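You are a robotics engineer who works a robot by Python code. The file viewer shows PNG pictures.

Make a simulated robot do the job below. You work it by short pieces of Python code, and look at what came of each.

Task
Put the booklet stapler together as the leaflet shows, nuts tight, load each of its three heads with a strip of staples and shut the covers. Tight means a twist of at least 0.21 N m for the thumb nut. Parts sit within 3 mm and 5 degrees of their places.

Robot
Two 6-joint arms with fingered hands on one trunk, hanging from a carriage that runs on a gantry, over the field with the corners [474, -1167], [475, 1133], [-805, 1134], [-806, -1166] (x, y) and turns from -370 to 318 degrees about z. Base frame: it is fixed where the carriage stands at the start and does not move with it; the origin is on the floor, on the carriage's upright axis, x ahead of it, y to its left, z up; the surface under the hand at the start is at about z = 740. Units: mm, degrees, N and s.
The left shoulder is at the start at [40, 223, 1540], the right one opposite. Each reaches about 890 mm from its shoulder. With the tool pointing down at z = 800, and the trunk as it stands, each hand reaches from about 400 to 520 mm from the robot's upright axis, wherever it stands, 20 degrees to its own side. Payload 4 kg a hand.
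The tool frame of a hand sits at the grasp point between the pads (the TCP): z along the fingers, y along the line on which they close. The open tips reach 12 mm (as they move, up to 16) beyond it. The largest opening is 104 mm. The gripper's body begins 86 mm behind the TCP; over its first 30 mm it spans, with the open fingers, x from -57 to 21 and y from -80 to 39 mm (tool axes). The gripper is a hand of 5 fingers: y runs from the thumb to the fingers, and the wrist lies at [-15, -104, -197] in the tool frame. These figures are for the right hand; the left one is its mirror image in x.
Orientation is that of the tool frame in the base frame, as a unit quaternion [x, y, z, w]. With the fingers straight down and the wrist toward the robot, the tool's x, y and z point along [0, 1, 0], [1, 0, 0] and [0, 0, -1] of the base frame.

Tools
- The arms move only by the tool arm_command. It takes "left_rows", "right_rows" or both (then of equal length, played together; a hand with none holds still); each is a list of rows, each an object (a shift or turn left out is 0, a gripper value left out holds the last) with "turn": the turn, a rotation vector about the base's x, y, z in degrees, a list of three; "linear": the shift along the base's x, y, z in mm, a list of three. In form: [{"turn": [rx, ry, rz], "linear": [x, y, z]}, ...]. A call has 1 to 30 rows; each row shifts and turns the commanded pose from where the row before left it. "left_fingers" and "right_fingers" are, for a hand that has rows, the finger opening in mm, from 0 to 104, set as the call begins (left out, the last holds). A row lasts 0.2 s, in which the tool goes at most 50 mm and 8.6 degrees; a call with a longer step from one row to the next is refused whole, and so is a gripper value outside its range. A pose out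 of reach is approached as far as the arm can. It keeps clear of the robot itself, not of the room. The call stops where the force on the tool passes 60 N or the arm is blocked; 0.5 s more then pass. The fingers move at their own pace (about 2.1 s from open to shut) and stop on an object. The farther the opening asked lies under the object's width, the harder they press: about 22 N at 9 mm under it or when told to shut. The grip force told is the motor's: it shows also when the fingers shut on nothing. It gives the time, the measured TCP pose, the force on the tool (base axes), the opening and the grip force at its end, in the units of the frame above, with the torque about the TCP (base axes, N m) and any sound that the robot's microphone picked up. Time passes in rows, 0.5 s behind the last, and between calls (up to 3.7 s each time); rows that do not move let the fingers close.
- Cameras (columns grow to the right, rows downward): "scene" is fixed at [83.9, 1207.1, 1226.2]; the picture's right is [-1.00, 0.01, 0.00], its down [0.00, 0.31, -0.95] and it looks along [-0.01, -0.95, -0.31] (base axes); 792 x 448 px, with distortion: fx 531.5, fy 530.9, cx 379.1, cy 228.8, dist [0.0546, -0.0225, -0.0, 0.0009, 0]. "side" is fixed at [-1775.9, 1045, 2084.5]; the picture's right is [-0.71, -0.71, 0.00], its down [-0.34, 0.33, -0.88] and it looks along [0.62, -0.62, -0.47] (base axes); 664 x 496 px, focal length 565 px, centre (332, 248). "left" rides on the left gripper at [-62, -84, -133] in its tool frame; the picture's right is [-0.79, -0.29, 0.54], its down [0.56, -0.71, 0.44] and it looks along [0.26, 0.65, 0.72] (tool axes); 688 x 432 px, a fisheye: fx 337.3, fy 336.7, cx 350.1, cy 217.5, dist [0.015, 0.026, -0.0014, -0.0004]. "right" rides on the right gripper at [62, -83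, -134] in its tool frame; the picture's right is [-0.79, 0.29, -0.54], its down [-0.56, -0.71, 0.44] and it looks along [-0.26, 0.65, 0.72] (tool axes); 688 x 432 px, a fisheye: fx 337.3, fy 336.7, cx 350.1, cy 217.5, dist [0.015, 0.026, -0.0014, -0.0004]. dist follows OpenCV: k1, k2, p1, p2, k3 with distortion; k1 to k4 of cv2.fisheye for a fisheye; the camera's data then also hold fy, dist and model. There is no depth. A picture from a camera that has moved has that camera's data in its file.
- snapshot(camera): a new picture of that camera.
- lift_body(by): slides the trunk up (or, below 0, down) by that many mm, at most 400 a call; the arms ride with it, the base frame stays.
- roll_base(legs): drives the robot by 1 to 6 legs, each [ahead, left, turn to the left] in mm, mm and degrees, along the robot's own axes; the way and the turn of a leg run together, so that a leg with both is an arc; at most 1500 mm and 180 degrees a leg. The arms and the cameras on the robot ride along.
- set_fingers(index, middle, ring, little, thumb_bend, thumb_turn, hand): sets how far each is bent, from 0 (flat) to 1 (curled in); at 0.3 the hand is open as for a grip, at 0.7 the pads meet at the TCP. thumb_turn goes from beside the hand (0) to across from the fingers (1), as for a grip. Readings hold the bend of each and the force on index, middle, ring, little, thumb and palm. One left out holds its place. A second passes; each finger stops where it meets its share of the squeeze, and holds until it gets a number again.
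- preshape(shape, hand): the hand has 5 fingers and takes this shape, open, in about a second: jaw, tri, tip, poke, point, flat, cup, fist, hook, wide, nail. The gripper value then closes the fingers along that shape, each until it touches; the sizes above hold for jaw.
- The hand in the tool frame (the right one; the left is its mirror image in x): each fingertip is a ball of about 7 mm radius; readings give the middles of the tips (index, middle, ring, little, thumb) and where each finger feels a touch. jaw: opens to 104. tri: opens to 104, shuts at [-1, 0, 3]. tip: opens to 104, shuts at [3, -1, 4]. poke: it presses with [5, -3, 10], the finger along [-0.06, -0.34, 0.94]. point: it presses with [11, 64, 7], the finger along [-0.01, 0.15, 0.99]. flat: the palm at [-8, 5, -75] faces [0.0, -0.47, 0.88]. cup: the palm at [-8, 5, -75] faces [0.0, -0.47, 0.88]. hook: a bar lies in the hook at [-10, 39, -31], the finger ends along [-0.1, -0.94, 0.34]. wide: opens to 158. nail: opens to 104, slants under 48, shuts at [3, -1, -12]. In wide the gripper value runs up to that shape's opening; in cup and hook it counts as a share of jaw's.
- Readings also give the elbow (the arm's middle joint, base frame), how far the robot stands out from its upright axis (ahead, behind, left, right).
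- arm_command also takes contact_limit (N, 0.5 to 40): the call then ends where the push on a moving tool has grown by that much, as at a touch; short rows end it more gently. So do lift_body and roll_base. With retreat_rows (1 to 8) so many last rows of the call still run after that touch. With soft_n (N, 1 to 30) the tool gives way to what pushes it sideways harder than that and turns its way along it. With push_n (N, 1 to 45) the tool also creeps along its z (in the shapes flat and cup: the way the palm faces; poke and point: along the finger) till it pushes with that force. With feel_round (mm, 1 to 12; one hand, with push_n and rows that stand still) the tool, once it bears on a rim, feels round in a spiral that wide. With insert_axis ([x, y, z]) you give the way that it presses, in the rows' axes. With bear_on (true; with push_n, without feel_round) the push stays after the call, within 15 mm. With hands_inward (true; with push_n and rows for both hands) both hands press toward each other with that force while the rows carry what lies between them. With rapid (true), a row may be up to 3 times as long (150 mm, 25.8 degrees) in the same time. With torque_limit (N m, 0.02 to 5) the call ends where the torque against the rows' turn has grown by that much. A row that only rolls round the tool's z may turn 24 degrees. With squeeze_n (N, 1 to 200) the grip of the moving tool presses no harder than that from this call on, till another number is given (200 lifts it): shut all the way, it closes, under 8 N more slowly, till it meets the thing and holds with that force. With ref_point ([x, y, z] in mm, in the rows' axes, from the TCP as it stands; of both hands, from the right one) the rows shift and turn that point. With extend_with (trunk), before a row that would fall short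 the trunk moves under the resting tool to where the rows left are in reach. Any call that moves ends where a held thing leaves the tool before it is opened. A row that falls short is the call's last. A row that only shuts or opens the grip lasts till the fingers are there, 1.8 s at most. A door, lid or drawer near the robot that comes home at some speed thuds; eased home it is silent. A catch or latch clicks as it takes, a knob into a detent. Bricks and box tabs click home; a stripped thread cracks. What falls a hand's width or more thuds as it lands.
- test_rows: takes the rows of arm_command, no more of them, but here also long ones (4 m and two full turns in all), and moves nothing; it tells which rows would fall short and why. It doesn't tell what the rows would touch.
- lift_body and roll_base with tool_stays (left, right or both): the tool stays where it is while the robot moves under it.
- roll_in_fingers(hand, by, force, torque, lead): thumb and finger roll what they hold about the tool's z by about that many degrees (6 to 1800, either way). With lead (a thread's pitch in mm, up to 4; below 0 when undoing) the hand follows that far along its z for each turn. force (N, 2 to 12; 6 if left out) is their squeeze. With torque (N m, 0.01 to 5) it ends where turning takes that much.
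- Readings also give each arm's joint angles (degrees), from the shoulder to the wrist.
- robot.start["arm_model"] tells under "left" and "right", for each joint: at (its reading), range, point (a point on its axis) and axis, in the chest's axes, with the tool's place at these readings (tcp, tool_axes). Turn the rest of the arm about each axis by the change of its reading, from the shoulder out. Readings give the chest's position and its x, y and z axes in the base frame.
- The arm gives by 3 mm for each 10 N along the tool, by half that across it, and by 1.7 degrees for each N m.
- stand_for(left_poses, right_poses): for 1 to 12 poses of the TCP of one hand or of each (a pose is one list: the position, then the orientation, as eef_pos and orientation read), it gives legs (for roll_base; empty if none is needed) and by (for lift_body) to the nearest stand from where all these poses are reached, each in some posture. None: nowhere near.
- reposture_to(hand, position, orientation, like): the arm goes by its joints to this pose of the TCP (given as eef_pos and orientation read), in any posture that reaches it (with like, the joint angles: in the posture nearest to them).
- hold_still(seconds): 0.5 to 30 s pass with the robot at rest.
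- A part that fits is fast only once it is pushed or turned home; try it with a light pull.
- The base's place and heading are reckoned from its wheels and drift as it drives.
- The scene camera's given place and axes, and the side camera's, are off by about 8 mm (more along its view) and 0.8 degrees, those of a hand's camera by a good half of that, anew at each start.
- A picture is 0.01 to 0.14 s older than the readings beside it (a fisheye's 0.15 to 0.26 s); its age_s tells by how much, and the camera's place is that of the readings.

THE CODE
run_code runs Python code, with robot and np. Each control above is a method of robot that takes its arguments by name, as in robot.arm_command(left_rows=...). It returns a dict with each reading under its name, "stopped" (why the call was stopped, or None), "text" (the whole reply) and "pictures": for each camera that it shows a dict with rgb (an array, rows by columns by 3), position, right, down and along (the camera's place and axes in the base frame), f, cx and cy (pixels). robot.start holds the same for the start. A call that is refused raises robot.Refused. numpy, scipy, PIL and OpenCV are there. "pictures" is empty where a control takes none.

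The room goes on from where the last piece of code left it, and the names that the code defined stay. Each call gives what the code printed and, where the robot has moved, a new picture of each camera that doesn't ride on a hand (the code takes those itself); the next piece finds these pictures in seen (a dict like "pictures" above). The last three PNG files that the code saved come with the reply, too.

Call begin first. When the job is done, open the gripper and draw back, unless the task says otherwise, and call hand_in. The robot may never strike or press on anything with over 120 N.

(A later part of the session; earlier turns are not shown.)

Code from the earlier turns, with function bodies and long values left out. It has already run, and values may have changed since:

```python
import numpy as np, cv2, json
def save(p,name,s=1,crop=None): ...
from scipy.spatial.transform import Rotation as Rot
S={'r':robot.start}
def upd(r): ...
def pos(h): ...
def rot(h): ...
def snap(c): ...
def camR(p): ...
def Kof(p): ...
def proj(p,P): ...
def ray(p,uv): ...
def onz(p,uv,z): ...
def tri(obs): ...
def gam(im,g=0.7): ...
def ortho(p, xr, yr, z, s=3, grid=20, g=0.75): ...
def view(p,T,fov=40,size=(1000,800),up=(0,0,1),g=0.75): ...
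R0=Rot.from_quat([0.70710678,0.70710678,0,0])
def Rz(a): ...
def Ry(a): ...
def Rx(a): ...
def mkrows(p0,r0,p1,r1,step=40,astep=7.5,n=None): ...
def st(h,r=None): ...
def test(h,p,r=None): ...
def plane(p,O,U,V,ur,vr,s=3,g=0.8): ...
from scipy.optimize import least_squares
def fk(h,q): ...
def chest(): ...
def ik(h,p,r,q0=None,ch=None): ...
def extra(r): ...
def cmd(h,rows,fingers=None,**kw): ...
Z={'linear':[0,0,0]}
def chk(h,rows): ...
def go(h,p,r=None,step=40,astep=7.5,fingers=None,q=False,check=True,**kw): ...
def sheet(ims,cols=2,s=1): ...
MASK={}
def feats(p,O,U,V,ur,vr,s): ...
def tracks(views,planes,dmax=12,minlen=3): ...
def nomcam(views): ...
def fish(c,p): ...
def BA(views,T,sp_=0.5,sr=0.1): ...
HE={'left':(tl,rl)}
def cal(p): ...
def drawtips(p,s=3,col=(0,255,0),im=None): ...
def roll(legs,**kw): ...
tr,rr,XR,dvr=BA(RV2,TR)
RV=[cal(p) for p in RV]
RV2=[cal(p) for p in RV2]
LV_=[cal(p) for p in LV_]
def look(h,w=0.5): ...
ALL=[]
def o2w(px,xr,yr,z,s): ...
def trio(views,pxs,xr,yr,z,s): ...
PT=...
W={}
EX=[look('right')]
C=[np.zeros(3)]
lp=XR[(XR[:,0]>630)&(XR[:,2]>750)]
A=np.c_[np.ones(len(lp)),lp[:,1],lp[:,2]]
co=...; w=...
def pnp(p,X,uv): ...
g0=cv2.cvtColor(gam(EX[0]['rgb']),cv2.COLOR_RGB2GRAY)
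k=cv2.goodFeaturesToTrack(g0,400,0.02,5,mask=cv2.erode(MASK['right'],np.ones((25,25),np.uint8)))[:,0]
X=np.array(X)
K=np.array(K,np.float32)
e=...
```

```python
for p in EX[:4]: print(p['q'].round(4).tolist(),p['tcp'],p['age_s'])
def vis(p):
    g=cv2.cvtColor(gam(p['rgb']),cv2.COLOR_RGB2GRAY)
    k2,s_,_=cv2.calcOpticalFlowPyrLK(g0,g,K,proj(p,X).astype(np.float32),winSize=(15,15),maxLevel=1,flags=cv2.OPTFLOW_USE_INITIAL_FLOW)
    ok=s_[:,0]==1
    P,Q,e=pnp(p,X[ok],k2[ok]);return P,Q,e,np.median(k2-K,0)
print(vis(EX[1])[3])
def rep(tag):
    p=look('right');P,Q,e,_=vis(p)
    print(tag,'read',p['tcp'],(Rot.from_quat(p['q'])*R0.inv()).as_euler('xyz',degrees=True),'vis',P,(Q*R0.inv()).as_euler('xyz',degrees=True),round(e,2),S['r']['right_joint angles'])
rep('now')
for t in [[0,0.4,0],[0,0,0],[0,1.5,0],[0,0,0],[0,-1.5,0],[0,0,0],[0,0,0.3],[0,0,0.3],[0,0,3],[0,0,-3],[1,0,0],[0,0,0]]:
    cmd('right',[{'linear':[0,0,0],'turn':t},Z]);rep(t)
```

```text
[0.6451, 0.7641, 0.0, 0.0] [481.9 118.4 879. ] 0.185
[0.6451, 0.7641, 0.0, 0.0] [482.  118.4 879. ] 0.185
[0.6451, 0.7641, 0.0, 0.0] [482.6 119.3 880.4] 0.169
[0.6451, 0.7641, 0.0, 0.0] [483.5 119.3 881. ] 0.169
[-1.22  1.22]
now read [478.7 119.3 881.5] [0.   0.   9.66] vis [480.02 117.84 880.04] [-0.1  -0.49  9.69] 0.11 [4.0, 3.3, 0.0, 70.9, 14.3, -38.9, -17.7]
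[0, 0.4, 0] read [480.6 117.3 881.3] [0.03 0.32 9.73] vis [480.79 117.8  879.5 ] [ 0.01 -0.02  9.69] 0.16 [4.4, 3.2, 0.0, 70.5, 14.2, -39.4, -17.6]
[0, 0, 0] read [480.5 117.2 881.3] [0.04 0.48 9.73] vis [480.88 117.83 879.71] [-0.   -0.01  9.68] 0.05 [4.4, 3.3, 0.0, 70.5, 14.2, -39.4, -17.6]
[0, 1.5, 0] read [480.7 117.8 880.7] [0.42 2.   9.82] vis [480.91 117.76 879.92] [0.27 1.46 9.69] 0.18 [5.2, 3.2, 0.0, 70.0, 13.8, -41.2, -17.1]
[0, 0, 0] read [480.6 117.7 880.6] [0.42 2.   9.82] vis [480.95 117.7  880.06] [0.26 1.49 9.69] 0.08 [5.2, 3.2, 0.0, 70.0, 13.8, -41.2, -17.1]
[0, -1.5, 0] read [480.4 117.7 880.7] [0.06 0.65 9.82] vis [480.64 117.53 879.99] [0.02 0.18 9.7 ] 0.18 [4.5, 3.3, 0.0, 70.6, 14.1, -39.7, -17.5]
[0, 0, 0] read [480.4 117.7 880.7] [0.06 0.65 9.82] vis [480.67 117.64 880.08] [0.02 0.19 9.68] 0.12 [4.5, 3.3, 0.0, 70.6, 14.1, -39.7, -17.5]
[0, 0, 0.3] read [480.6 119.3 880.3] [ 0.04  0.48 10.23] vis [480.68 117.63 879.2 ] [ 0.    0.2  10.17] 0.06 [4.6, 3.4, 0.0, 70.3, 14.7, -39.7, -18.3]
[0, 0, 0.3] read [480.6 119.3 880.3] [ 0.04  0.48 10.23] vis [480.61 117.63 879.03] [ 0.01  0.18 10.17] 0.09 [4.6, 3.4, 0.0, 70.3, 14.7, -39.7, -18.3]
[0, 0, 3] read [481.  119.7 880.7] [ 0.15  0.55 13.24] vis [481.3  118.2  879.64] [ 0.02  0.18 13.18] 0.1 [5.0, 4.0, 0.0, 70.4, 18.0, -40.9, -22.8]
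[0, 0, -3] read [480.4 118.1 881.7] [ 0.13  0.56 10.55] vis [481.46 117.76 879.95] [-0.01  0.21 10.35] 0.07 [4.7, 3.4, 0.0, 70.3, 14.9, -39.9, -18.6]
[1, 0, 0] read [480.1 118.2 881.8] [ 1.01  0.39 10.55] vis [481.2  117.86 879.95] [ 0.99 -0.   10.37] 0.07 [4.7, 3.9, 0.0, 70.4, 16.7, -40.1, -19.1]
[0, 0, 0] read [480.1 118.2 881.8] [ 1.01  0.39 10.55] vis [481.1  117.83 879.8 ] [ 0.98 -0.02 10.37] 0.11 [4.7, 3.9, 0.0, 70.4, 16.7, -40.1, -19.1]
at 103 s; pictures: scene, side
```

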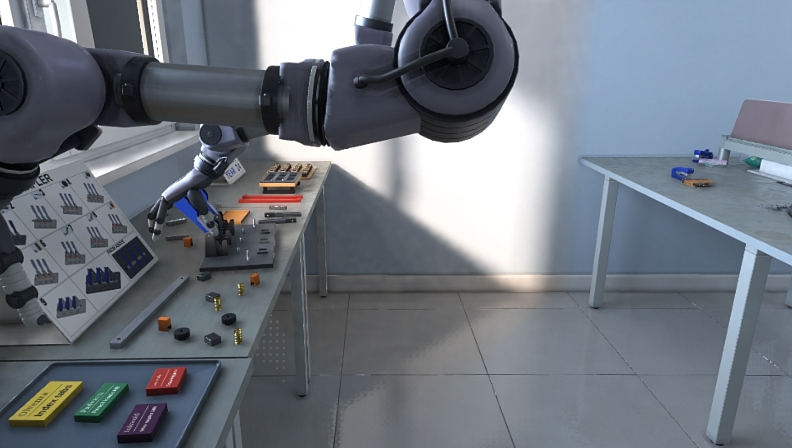

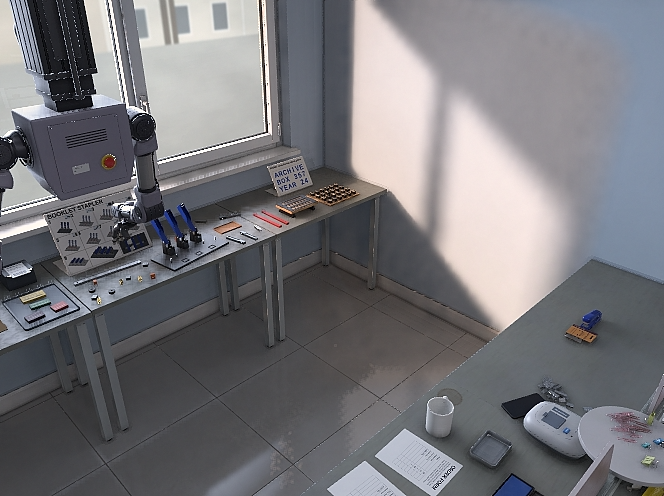

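```python
def crops(views,c,z,half=20,s=8,g=.6,grid=10,cols=None):
    ims=[ortho(p,(c[0]-half,c[0]+half),(c[1]-half,c[1]+half),z,s,grid,g) for p in views]
    return sheet(ims,cols or len(ims))
V=[LV_[4],LV_[5],LV_[11],RV2[2]]
save(np.vstack([crops(V,(540,335),750),crops([LV_[4],LV_[6],LV_[8],RV2[8]],(524,55),750),crops(V,(436,316),753)]),'a.png')
V2=[LV_[4],LV_[6],LV_[8],RV2[2]]
save(np.vstack([crops(V2,(426,151),752),crops(V2,(403,195),765),crops(V,(482,280),760)]),'b.png')
```

```text
at 103 s; pictures: a.png, b.png
```

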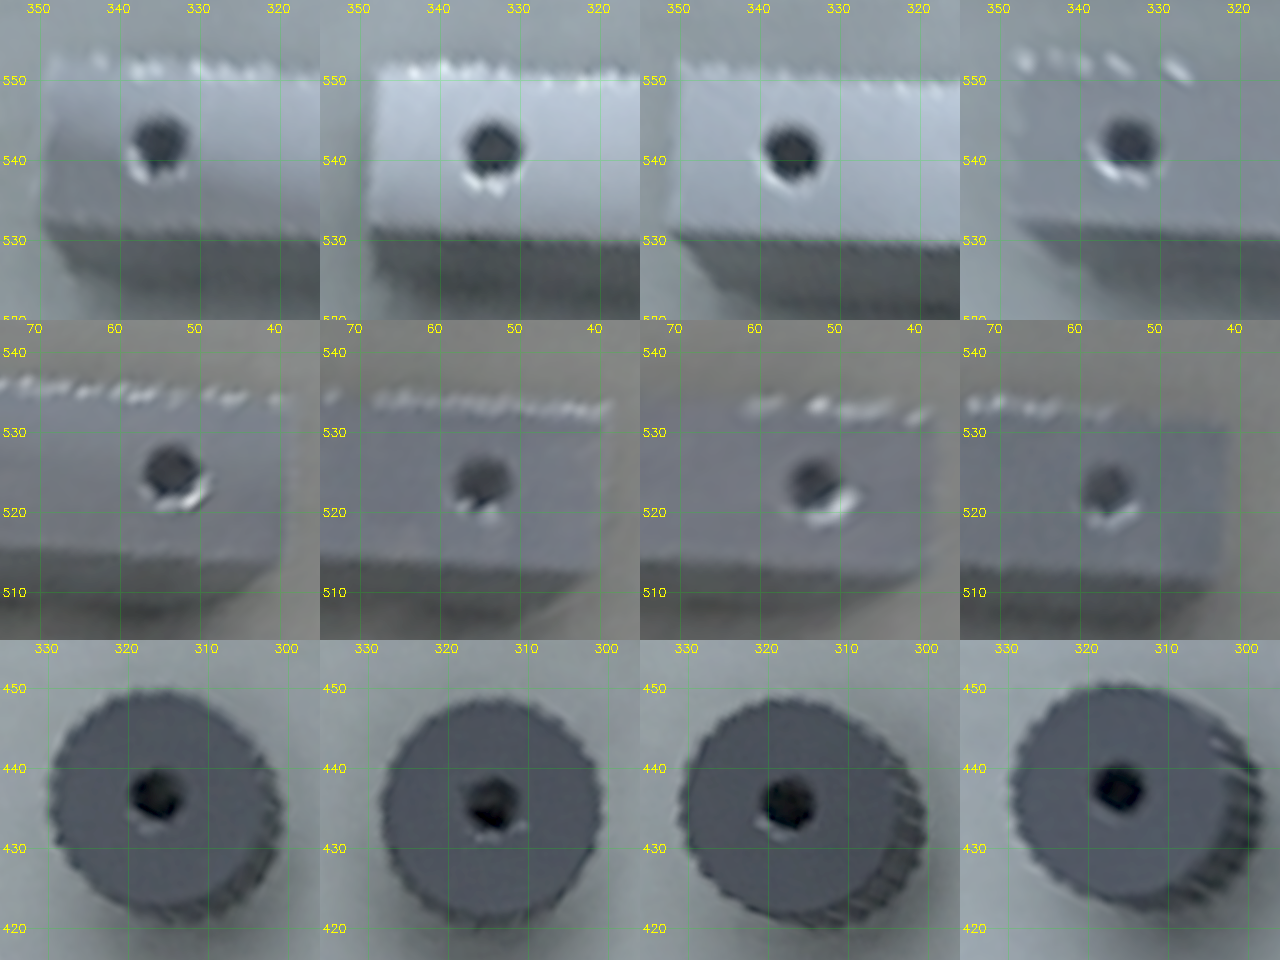

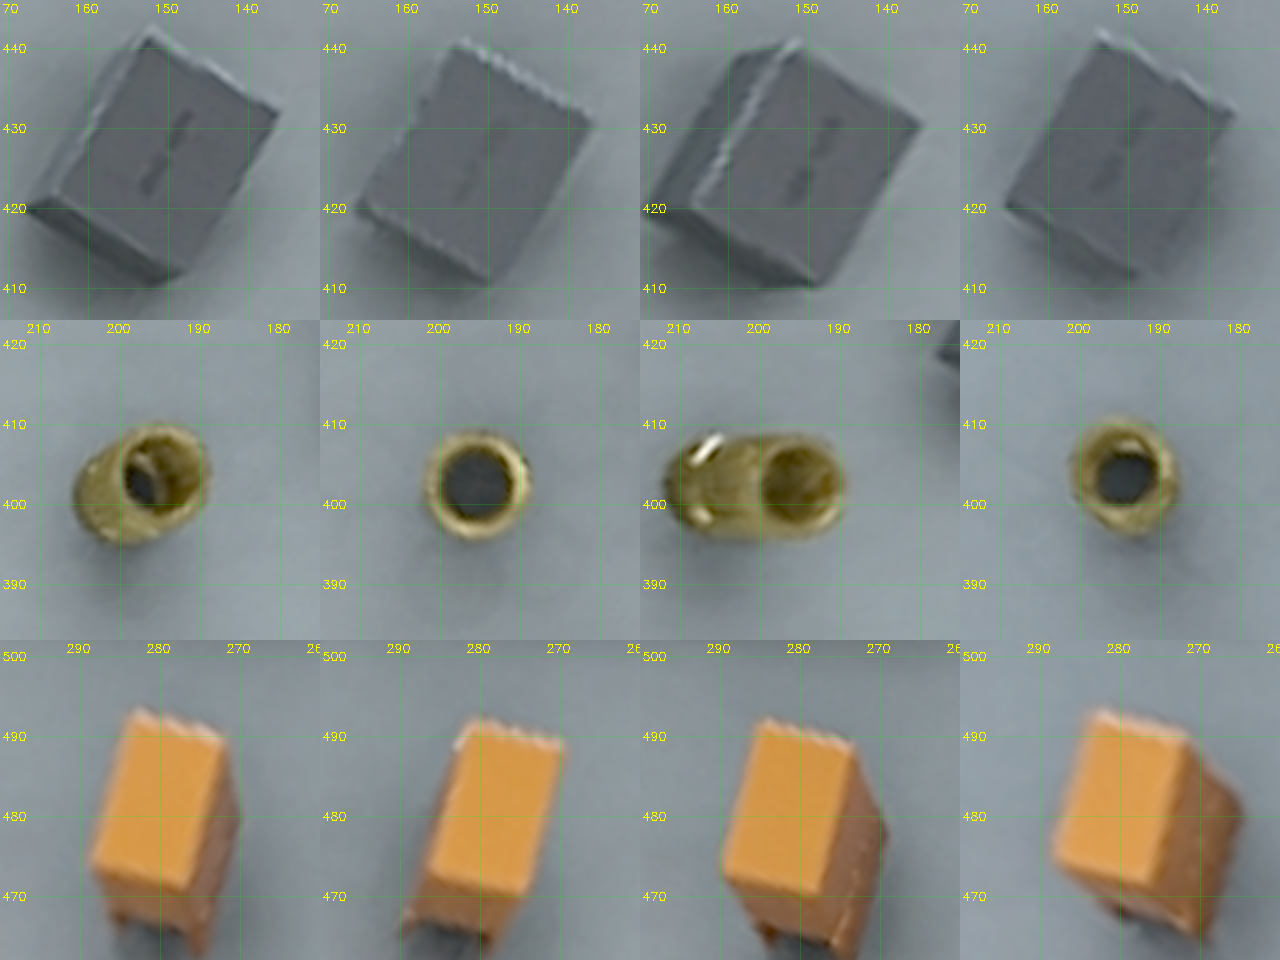

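```python
def shape(h,s):
    r=upd(robot.preshape(shape=s,hand=h));extra(r);return r
def fing(h,g,n=1,**kw):
    return cmd(h,[Z]*n,fingers=g,**kw)
ims=[]
for s_ in ['tri','tip','nail']:
    shape('right',s_)
    for g in [40,20]:
        fing('right',g);p=look('right');print(s_,g,S['r']['right_finger_gap'],p['tips'],S['r']['right_bend']);ims.append(drawtips(p,1))
    for g in [30,12]:
        fing('right',g);upd(robot.hold_still(seconds=.5));print(s_,g,S['r']['right_finger_gap'],S['r']['right_fingertips'])
save(sheet(ims,2),'a.png')
```

```text
tri 40 39.8 [[8.1, 27.5, 3.5], [-10.3, 27.0, 3.7], [-26.2, -7.1, -55.8], [-42.3, -9.7, -61.5], [-0.5, -28.2, 3.1]] [0.54, 0.55, 0.95, 0.96, 0.54, 1.0]
tri 20 19.7 [[7.4, 16.6, 3.6], [-9.1, 16.8, 4.3], [-26.2, -6.5, -55.6], [-42.4, -10.3, -60.5], [-0.2, -18.2, 2.6]] [0.63, 0.62, 0.95, 0.96, 0.63, 1.0]
tri 30 29.0 [[8.0, 22.0, 4.7], [-9.4, 21.8, 4.3], [-26.2, -6.5, -55.6], [-42.4, -10.3, -60.5], [-0.6, -22.9, 3.0]]
tri 12 10.7 [[7.0, 13.1, 4.3], [-9.4, 13.2, 4.5], [-26.2, -6.5, -55.6], [-42.2, -9.6, -61.5], [-0.2, -13.9, 3.0]]
tip 40 41.7 [[8.3, 26.4, 3.2], [-9.9, -4.4, -47.8], [-26.2, -6.5, -55.6], [-42.2, -9.6, -61.5], [1.0, -28.3, 2.7]] [0.55, 0.93, 0.95, 0.96, 0.55, 1.0]
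tip 20 18.9 [[6.9, 16.4, 5.1], [-10.7, -3.1, -47.0], [-25.0, -7.4, -55.0], [-42.2, -9.6, -61.5], [-0.2, -18.0, 3.8]] [0.62, 0.93, 0.95, 0.96, 0.62, 1.0]
tip 30 32.2 [[7.5, 21.4, 4.7], [-10.7, -3.1, -47.0], [-25.0, -7.4, -55.0], [-42.2, -9.6, -61.5], [-0.3, -23.2, 2.5]]
tip 12 11.0 [[7.3, 11.5, 4.5], [-10.7, -3.1, -47.0], [-26.3, -7.3, -54.3], [-42.2, -9.6, -61.5], [-0.7, -14.4, 3.3]]
nail 40 39.5 [[8.1, 25.9, -12.0], [-10.0, -4.1, -47.6], [-26.3, -7.3, -54.3], [-42.2, -9.6, -61.5], [0.3, -27.7, -12.2]] [0.65, 0.93, 0.95, 0.96, 0.4, 1.0]
nail 20 20.1 [[7.8, 16.1, -12.0], [-10.5, -4.2, -47.2], [-25.2, -7.0, -55.7], [-42.2, -9.6, -61.5], [1.0, -17.6, -13.6]] [0.72, 0.93, 0.95, 0.96, 0.5, 1.0]
nail 30 29.6 [[7.7, 20.9, -11.4], [-10.5, -4.2, -47.2], [-25.2, -7.0, -55.7], [-42.2, -9.6, -61.5], [1.2, -23.0, -13.0]]
nail 12 12.6 [[6.8, 11.8, -11.9], [-10.5, -4.2, -47.2], [-25.8, -7.4, -55.2], [-42.2, -9.6, -61.5], [1.0, -13.6, -12.8]]
at 128 s; pictures: scene, side, a.png
```

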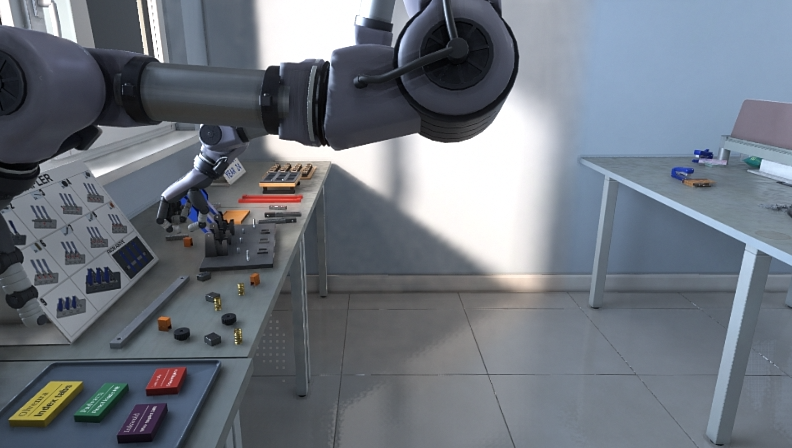

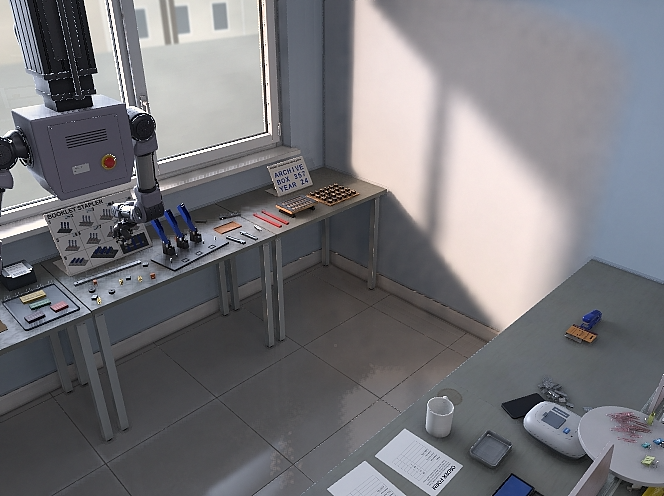

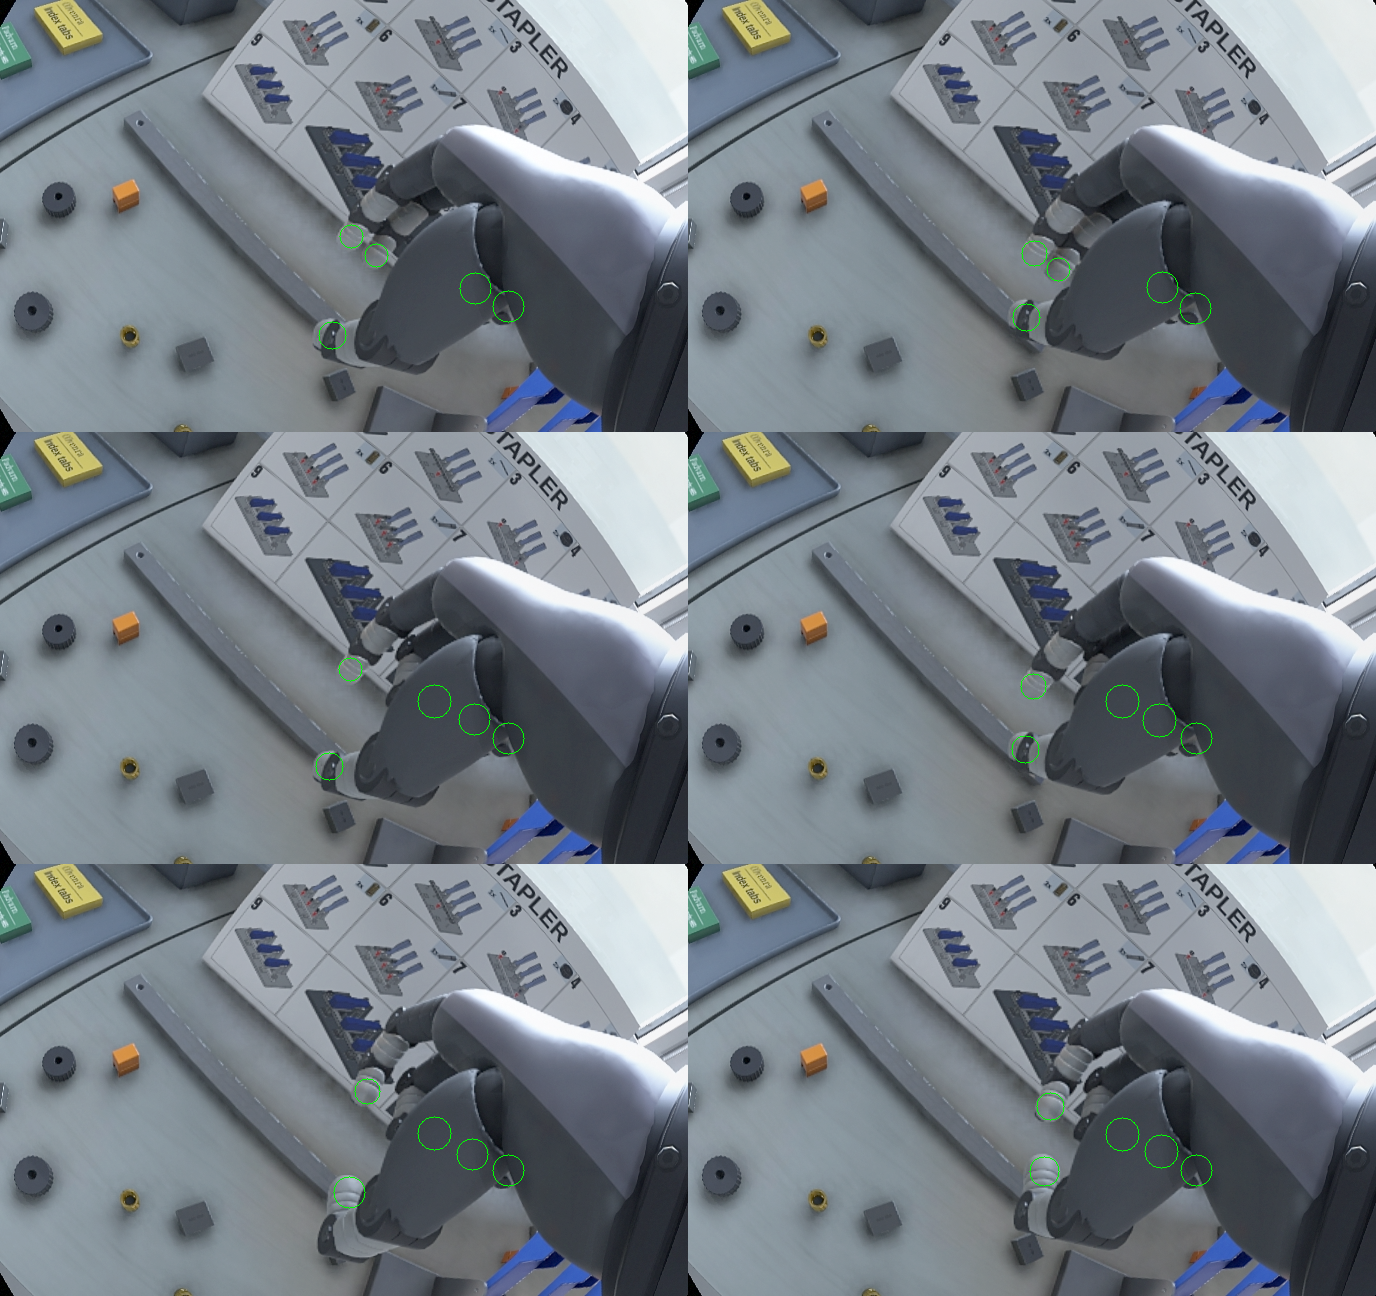

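```python
def lift(by,**kw):
    r=upd(robot.lift_body(by=by,**kw));extra(r);print('chest',r['chest position'],r['stopped']);return r
def Q(h): return S['r'][h+'_joint angles']
for P in [[380,740,1150],[400,720,1120],[350,700,1100]]:
    print(ik('left',P,R0)[:2]);test('left',P,R0)
go('left',[420,740,1120],R0);print(Q('left'))
shape('right','tri');fing('right',40)
go('right',[500,150,980],Rz(-3.6)*R0)
lift(-140)
go('right',[525,165,820],Rz(-3.6)*R0);print(Q('right'))
p=look('right');save(gam(p['rgb']),'a.png',2);save(ortho(p,(480,580),(20,380),752,4),'b.png')
```

```text
(array([-19.77,  32.19,   0.  , 135.37,  17.3 , -75.19,  23.57]), np.float64(2.4262050237491053e-13))
every row is in reach
left fingertips at the last pose, as now bent (base frame): [[437.0, 729.0, 1147.0], [438.0, 750.0, 1146.0], [438.0, 771.0, 1150.0], [434.0, 795.0, 1168.0], [320.0, 740.0, 1148.0]]
(array([-13.98,  18.16,   0.  , 128.99,  11.32, -76.92,  12.08]), np.float64(2.57142577027784e-13))
every row is in reach
left fingertips at the last pose, as now bent (base frame): [[457.0, 709.0, 1117.0], [458.0, 730.0, 1116.0], [458.0, 751.0, 1120.0], [454.0, 775.0, 1138.0], [340.0, 720.0, 1118.0]]
(array([-23.35,  12.34,   0.  , 133.26,   6.06, -72.49,   9.33]), np.float64(4.279388874237605e-13))
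every row is in reach
left fingertips at the last pose, as now bent (base frame): [[407.0, 689.0, 1097.0], [408.0, 710.0, 1096.0], [408.0, 731.0, 1100.0], [404.0, 755.0, 1118.0], [290.0, 700.0, 1098.0]]
left pos [ 418.3  742.7 1119.7] rpy [0.   0.   0.16] F [-0.7, -0.3, 0.8] T [0.02, -0.02, 0.0] gap 104.1 gf 0.0 ff [0.0, 0.0, 0.0, 0.0, 0.0, 0.0] stop None
[-11.6, 23.5, 0.0, 125.2, 15.5, -74.9, 14.3]
right pos [498.3 148.7 979.8] rpy [ 0.33 -0.15 -3.81] F [0.6, 0.4, 0.6] T [-0.01, 0.02, -0.02] gap 38.4 gf 0.2 ff [0.0, 0.0, 0.0, 0.0, 0.0, 0.0] stop None
chest [0.9, 400.4, 1400.2] None
right pos [522.7 164.9 816.6] rpy [-0.24 -0.09 -3.4 ] F [-0.3, -0.2, -0.7] T [0.0, 0.02, -0.02] gap 38.4 gf 0.1 ff [0.0, 0.0, 0.0, 0.0, 0.0, 0.0] stop None
[7.0, -5.9, 0.0, 78.7, -9.3, -48.8, 5.4]
at 138 s; pictures: scene, side, a.png, b.png
```

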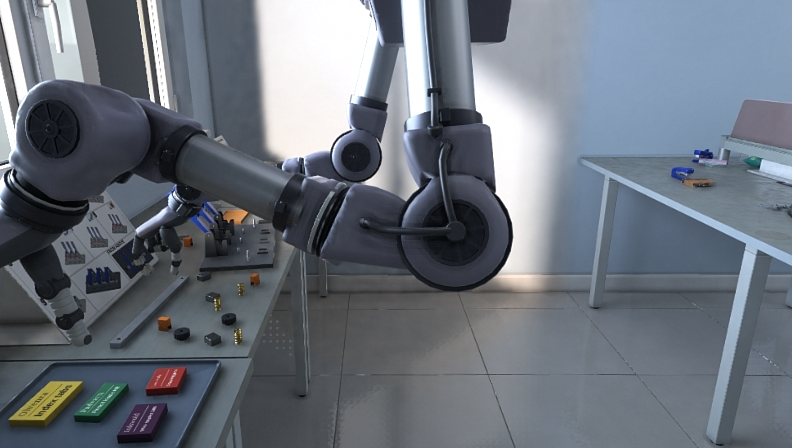

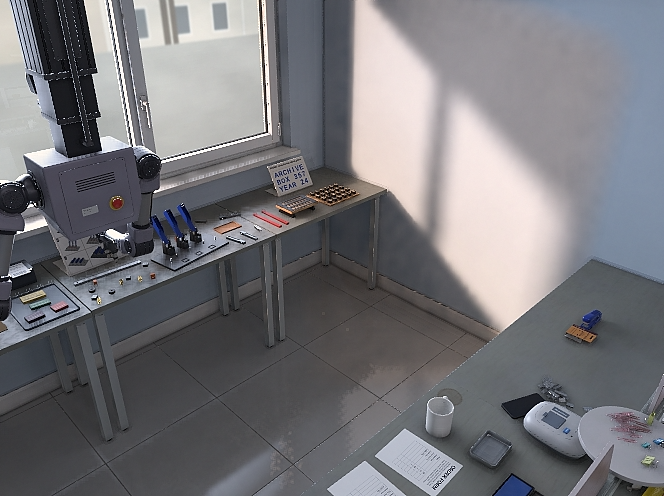

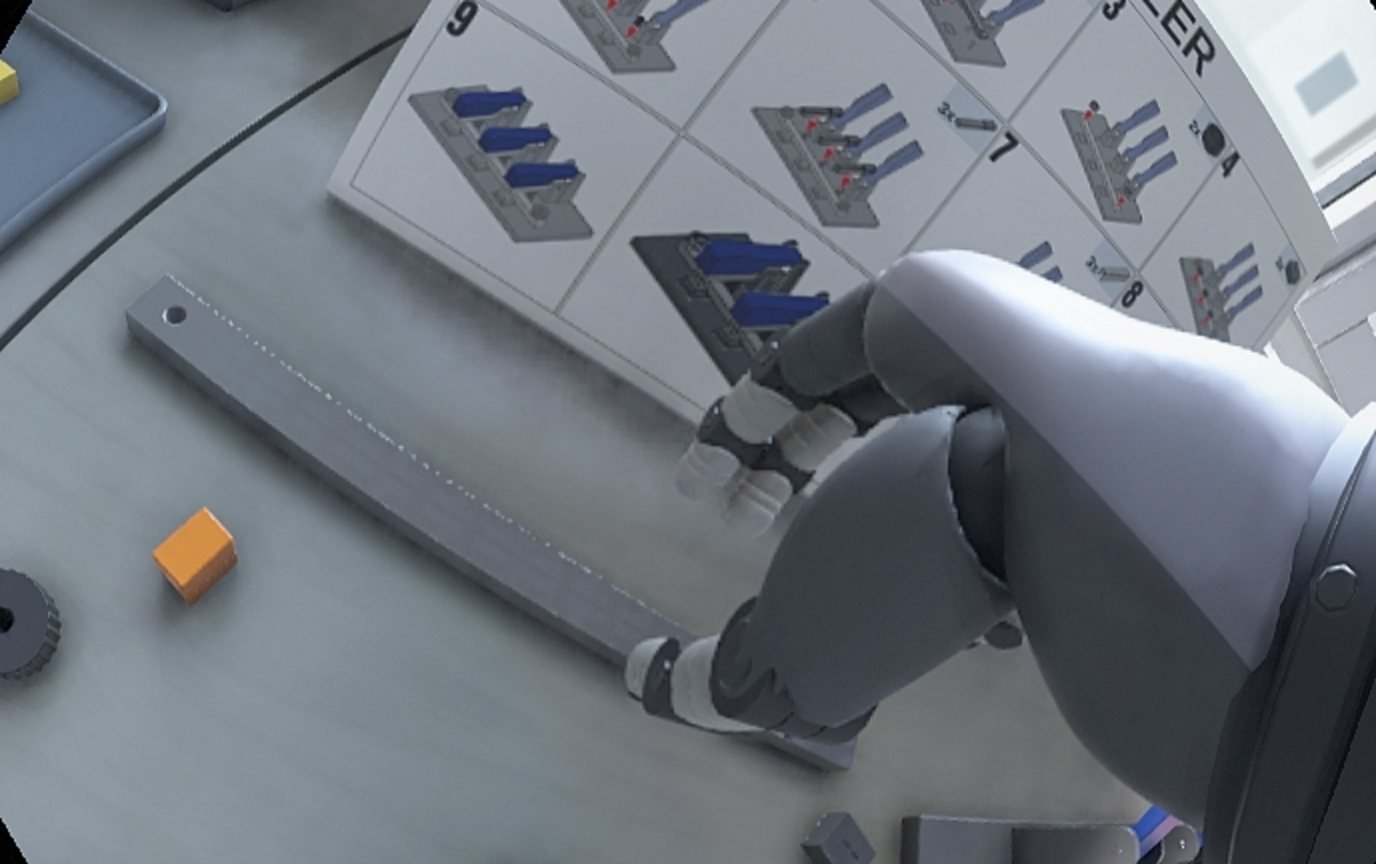

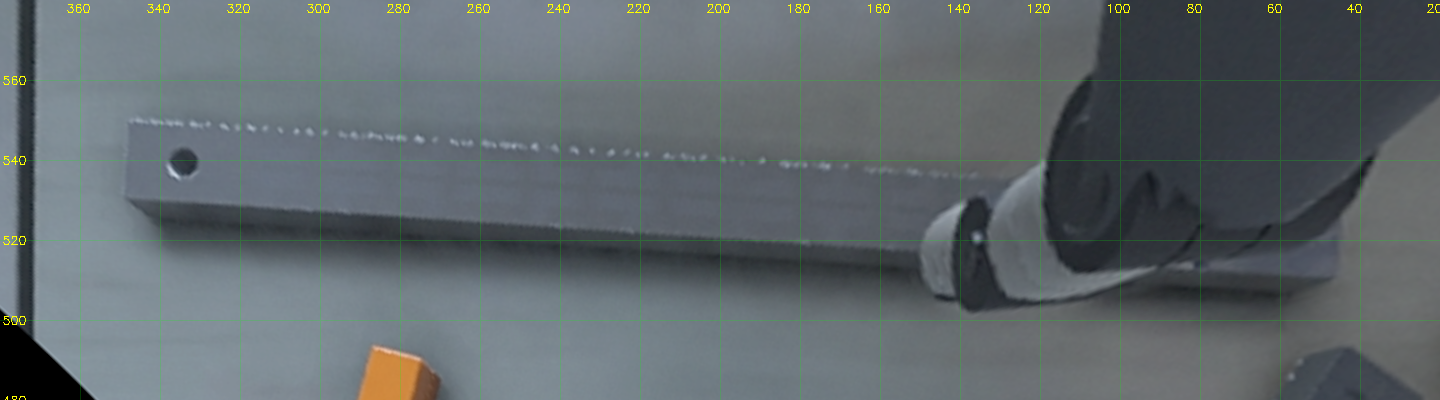

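```python
def rel(h,d,turn=None,n=None,step=20,z=1,fingers=None,q=False,**kw):
    d=np.array(d,float);t=np.array(turn if turn is not None else [0,0,0],float)
    n=n or int(max(1,np.ceil(np.linalg.norm(d)/step),np.ceil(np.linalg.norm(t)/7)))
    rows=[{'linear':(d/n).tolist(),'turn':(t/n).tolist()} for i in range(n)]+[Z]*z
    r=cmd(h,rows,fingers,**kw)
    if not q: st(h)
    return r
go('right',[530.5,180,772],Rz(-3.6)*R0)
p=look('right');save(ortho(p,(480,580),(100,380),751,5),'a.png');print(p['tcp'])
rel('right',[0,0,-26],n=13,z=0,contact_limit=3)
p=look('right');save(ortho(p,(480,580),(100,380),751,5),'b.png');print(p['tcp'],p['tips'],S['r']['right_mean force'])
save(gam(p['rgb']),'c.png',2)
```

```text
right pos [531.8 180.1 775.9] rpy [-0.16 -0.01 -3.81] F [0.0, 0.1, -0.6] T [-0.01, -0.02, 0.02] gap 38.4 gf 0.0 ff [0.0, 0.0, 0.0, 0.0, 0.1, 0.0] stop None
[531.8 180.  775.9]
  >> stopped in row 9 (right hand): the force on the tool changed by as much as was asked; the commanded pose now lies on the row's line, as far along as the tool got
right pos [532.8 177.9 761.7] rpy [-0.16 -0.01 -3.81] F [-0.8, 0.1, 0.3] T [-0.03, -0.02, -0.01] gap 38.8 gf 0.0 ff [0.0, 0.6, 0.1, 0.0, 0.1, 0.0] stop stopped in row 9 (right hand): the force on the tool changed by as much as was asked; the commanded pose now lies on the row's line, as far along as the tool got
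[532.7 177.9 761.7] [[8.0, 26.7, 3.5], [-9.4, 28.1, 4.6], [-25.8, -7.4, -55.2], [-42.2, -9.6, -61.5], [0.8, -28.0, 2.8]] [0.24, -0.16, 0.92]
at 143 s; pictures: scene, side, a.png, b.png, c.png
```

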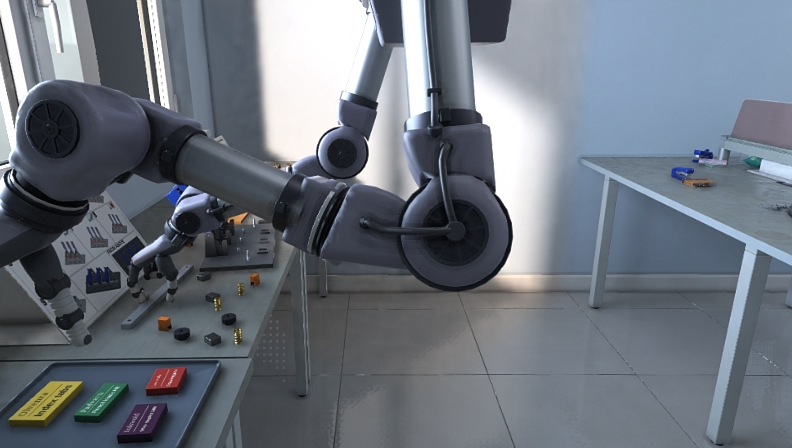

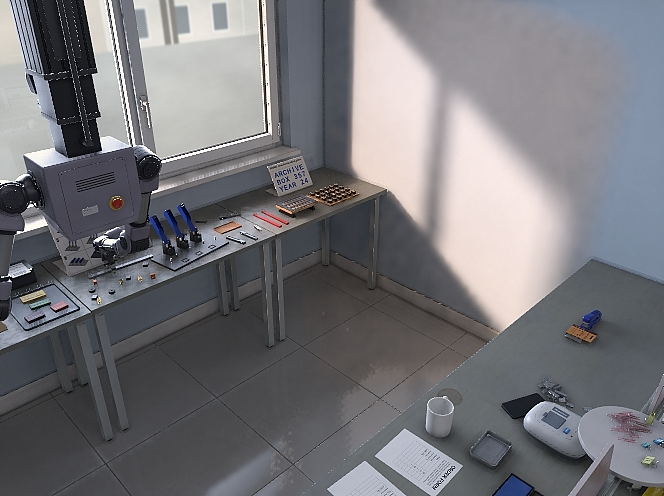

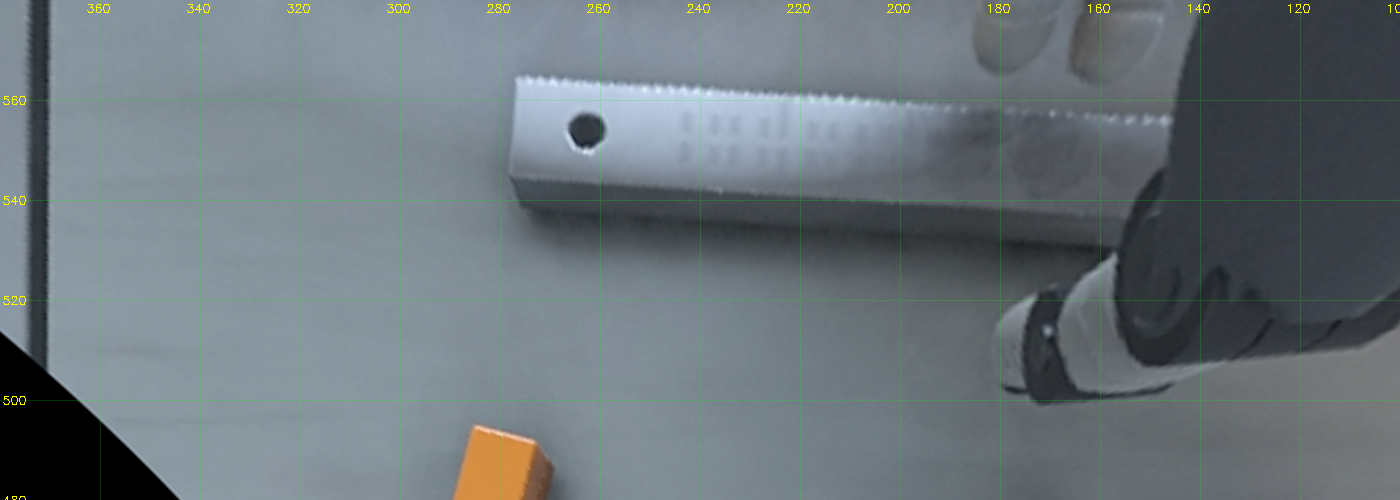

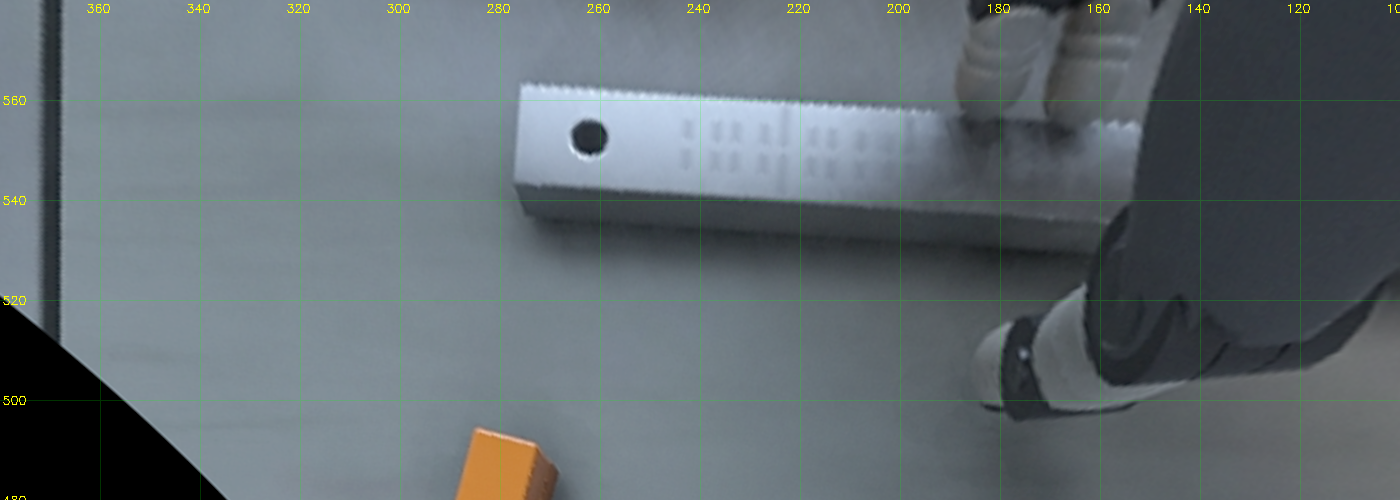

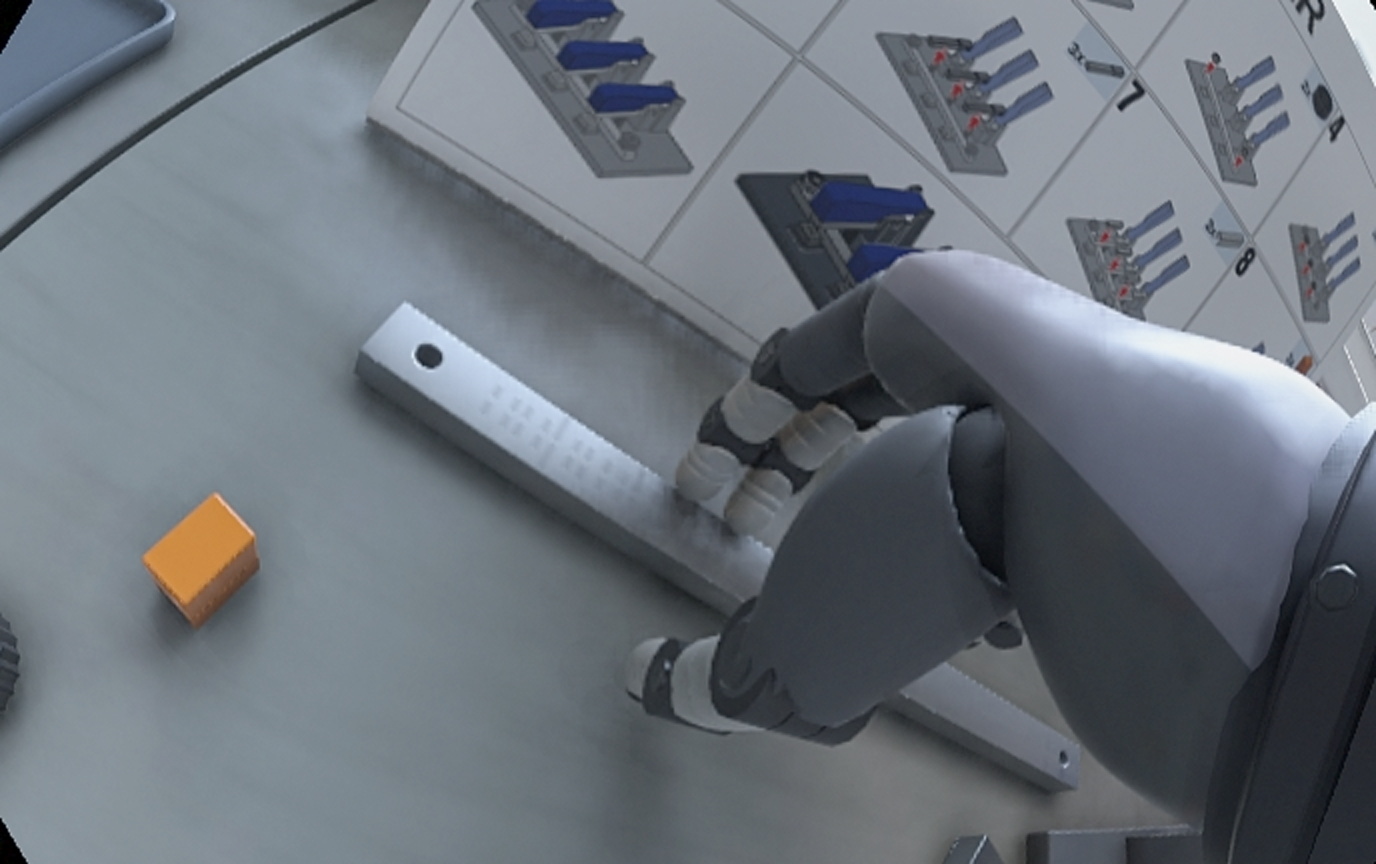

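```python
rel('right',[0,0,40])
rel('right',[8,-60,0])
p=look('right');save(ortho(p,(460,600),(-60,320),751,3.7),'a.png');print(p['tcp'])
save(gam(p['rgb']),'c.png',2)
```

```text
right pos [533.5 177.6 801.7] rpy [-0.16 -0.01 -3.89] F [0.0, 0.0, -0.3] T [0.01, 0.02, -0.01] gap 38.9 gf 0.1 ff [0.1, 0.1, 0.0, 0.0, 0.1, 0.1] stop None
right pos [540.9 119.  801.3] rpy [-0.25  0.07 -3.81] F [0.1, -0.1, -0.1] T [-0.02, 0.01, 0.02] gap 38.6 gf 0.1 ff [0.0, 0.0, 0.1, 0.0, 0.0, 0.0] stop None
[540.8 118.9 801.3]
at 146 s; pictures: scene, side, a.png, c.png
```

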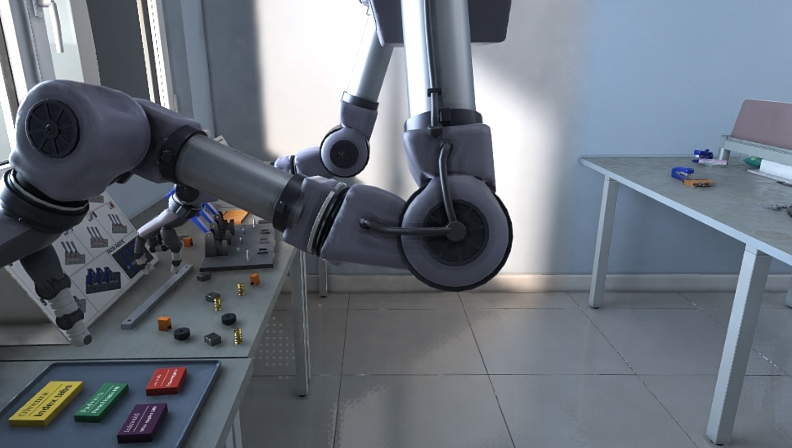

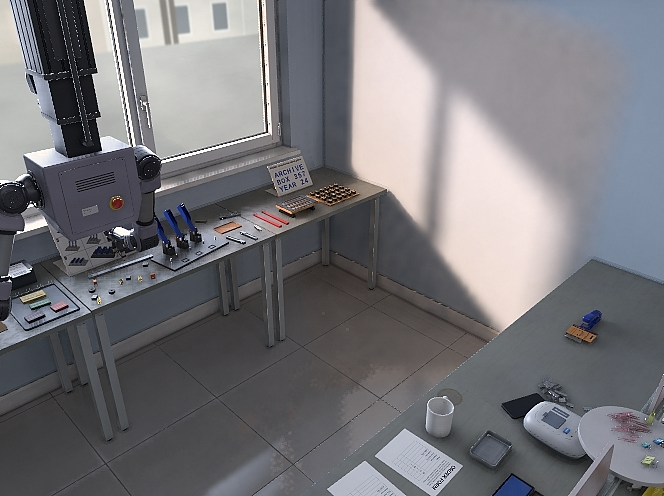

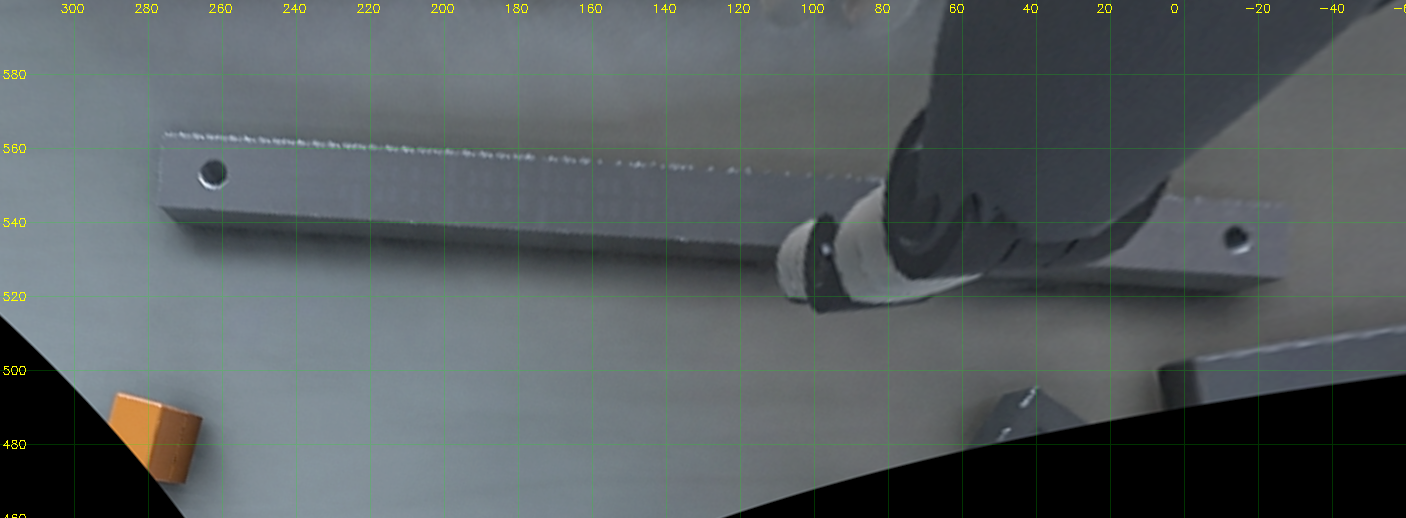

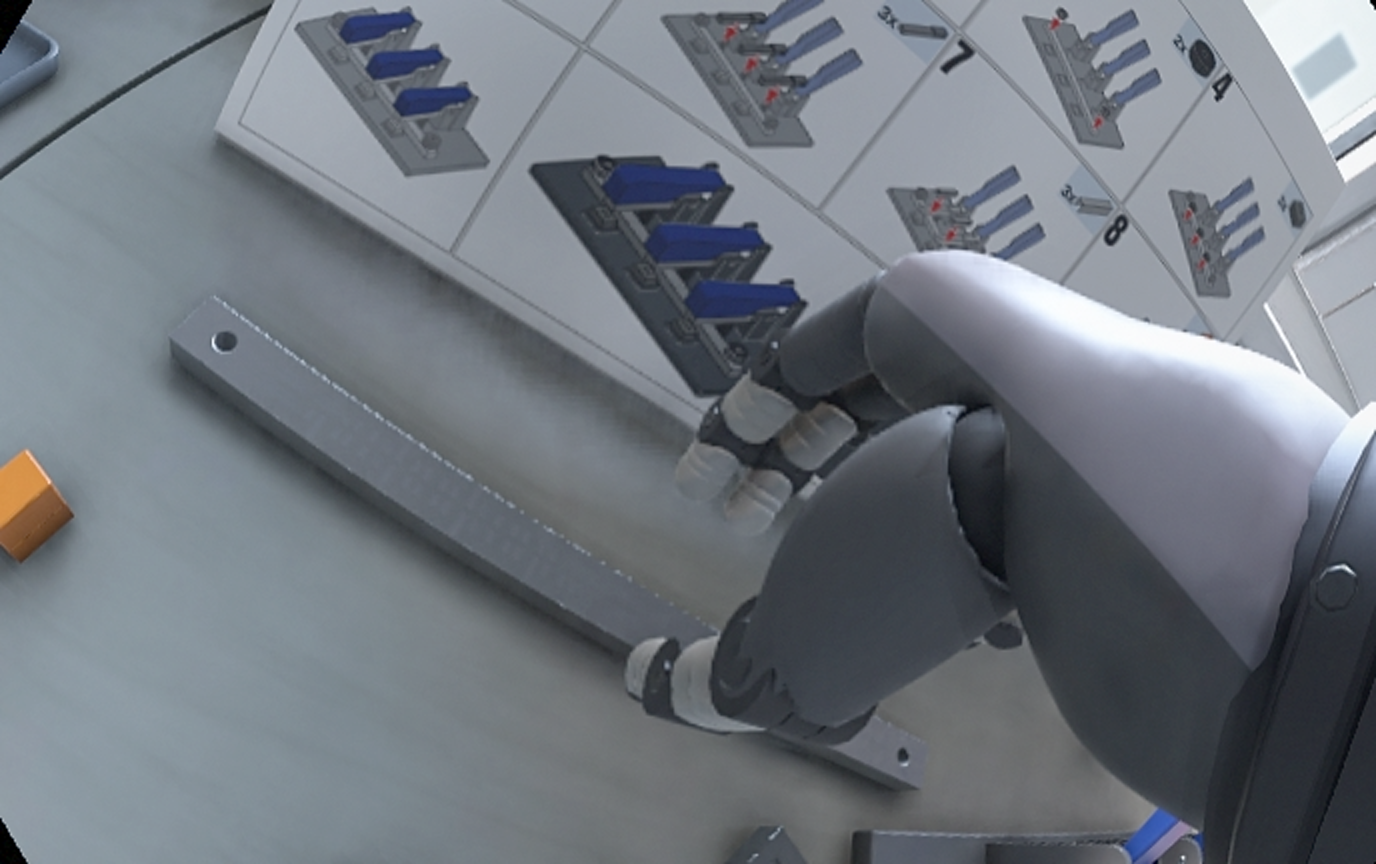

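```python
rel('right',[3.2,-7,-30],step=10)
p=look('right');save(ortho(p,(500,590),(-40,300),750,4),'a.png');print(p['tcp'])
```

```text
right pos [544.4 113.4 773.3] rpy [-0.25  0.07 -3.81] F [-1.0, 0.0, -0.1] T [0.02, -0.02, 0.02] gap 38.6 gf 0.1 ff [0.1, 0.1, 0.1, 0.0, 0.0, 0.1] stop None
[544.4 113.4 773.3]
at 148 s; pictures: scene, side, a.png
```

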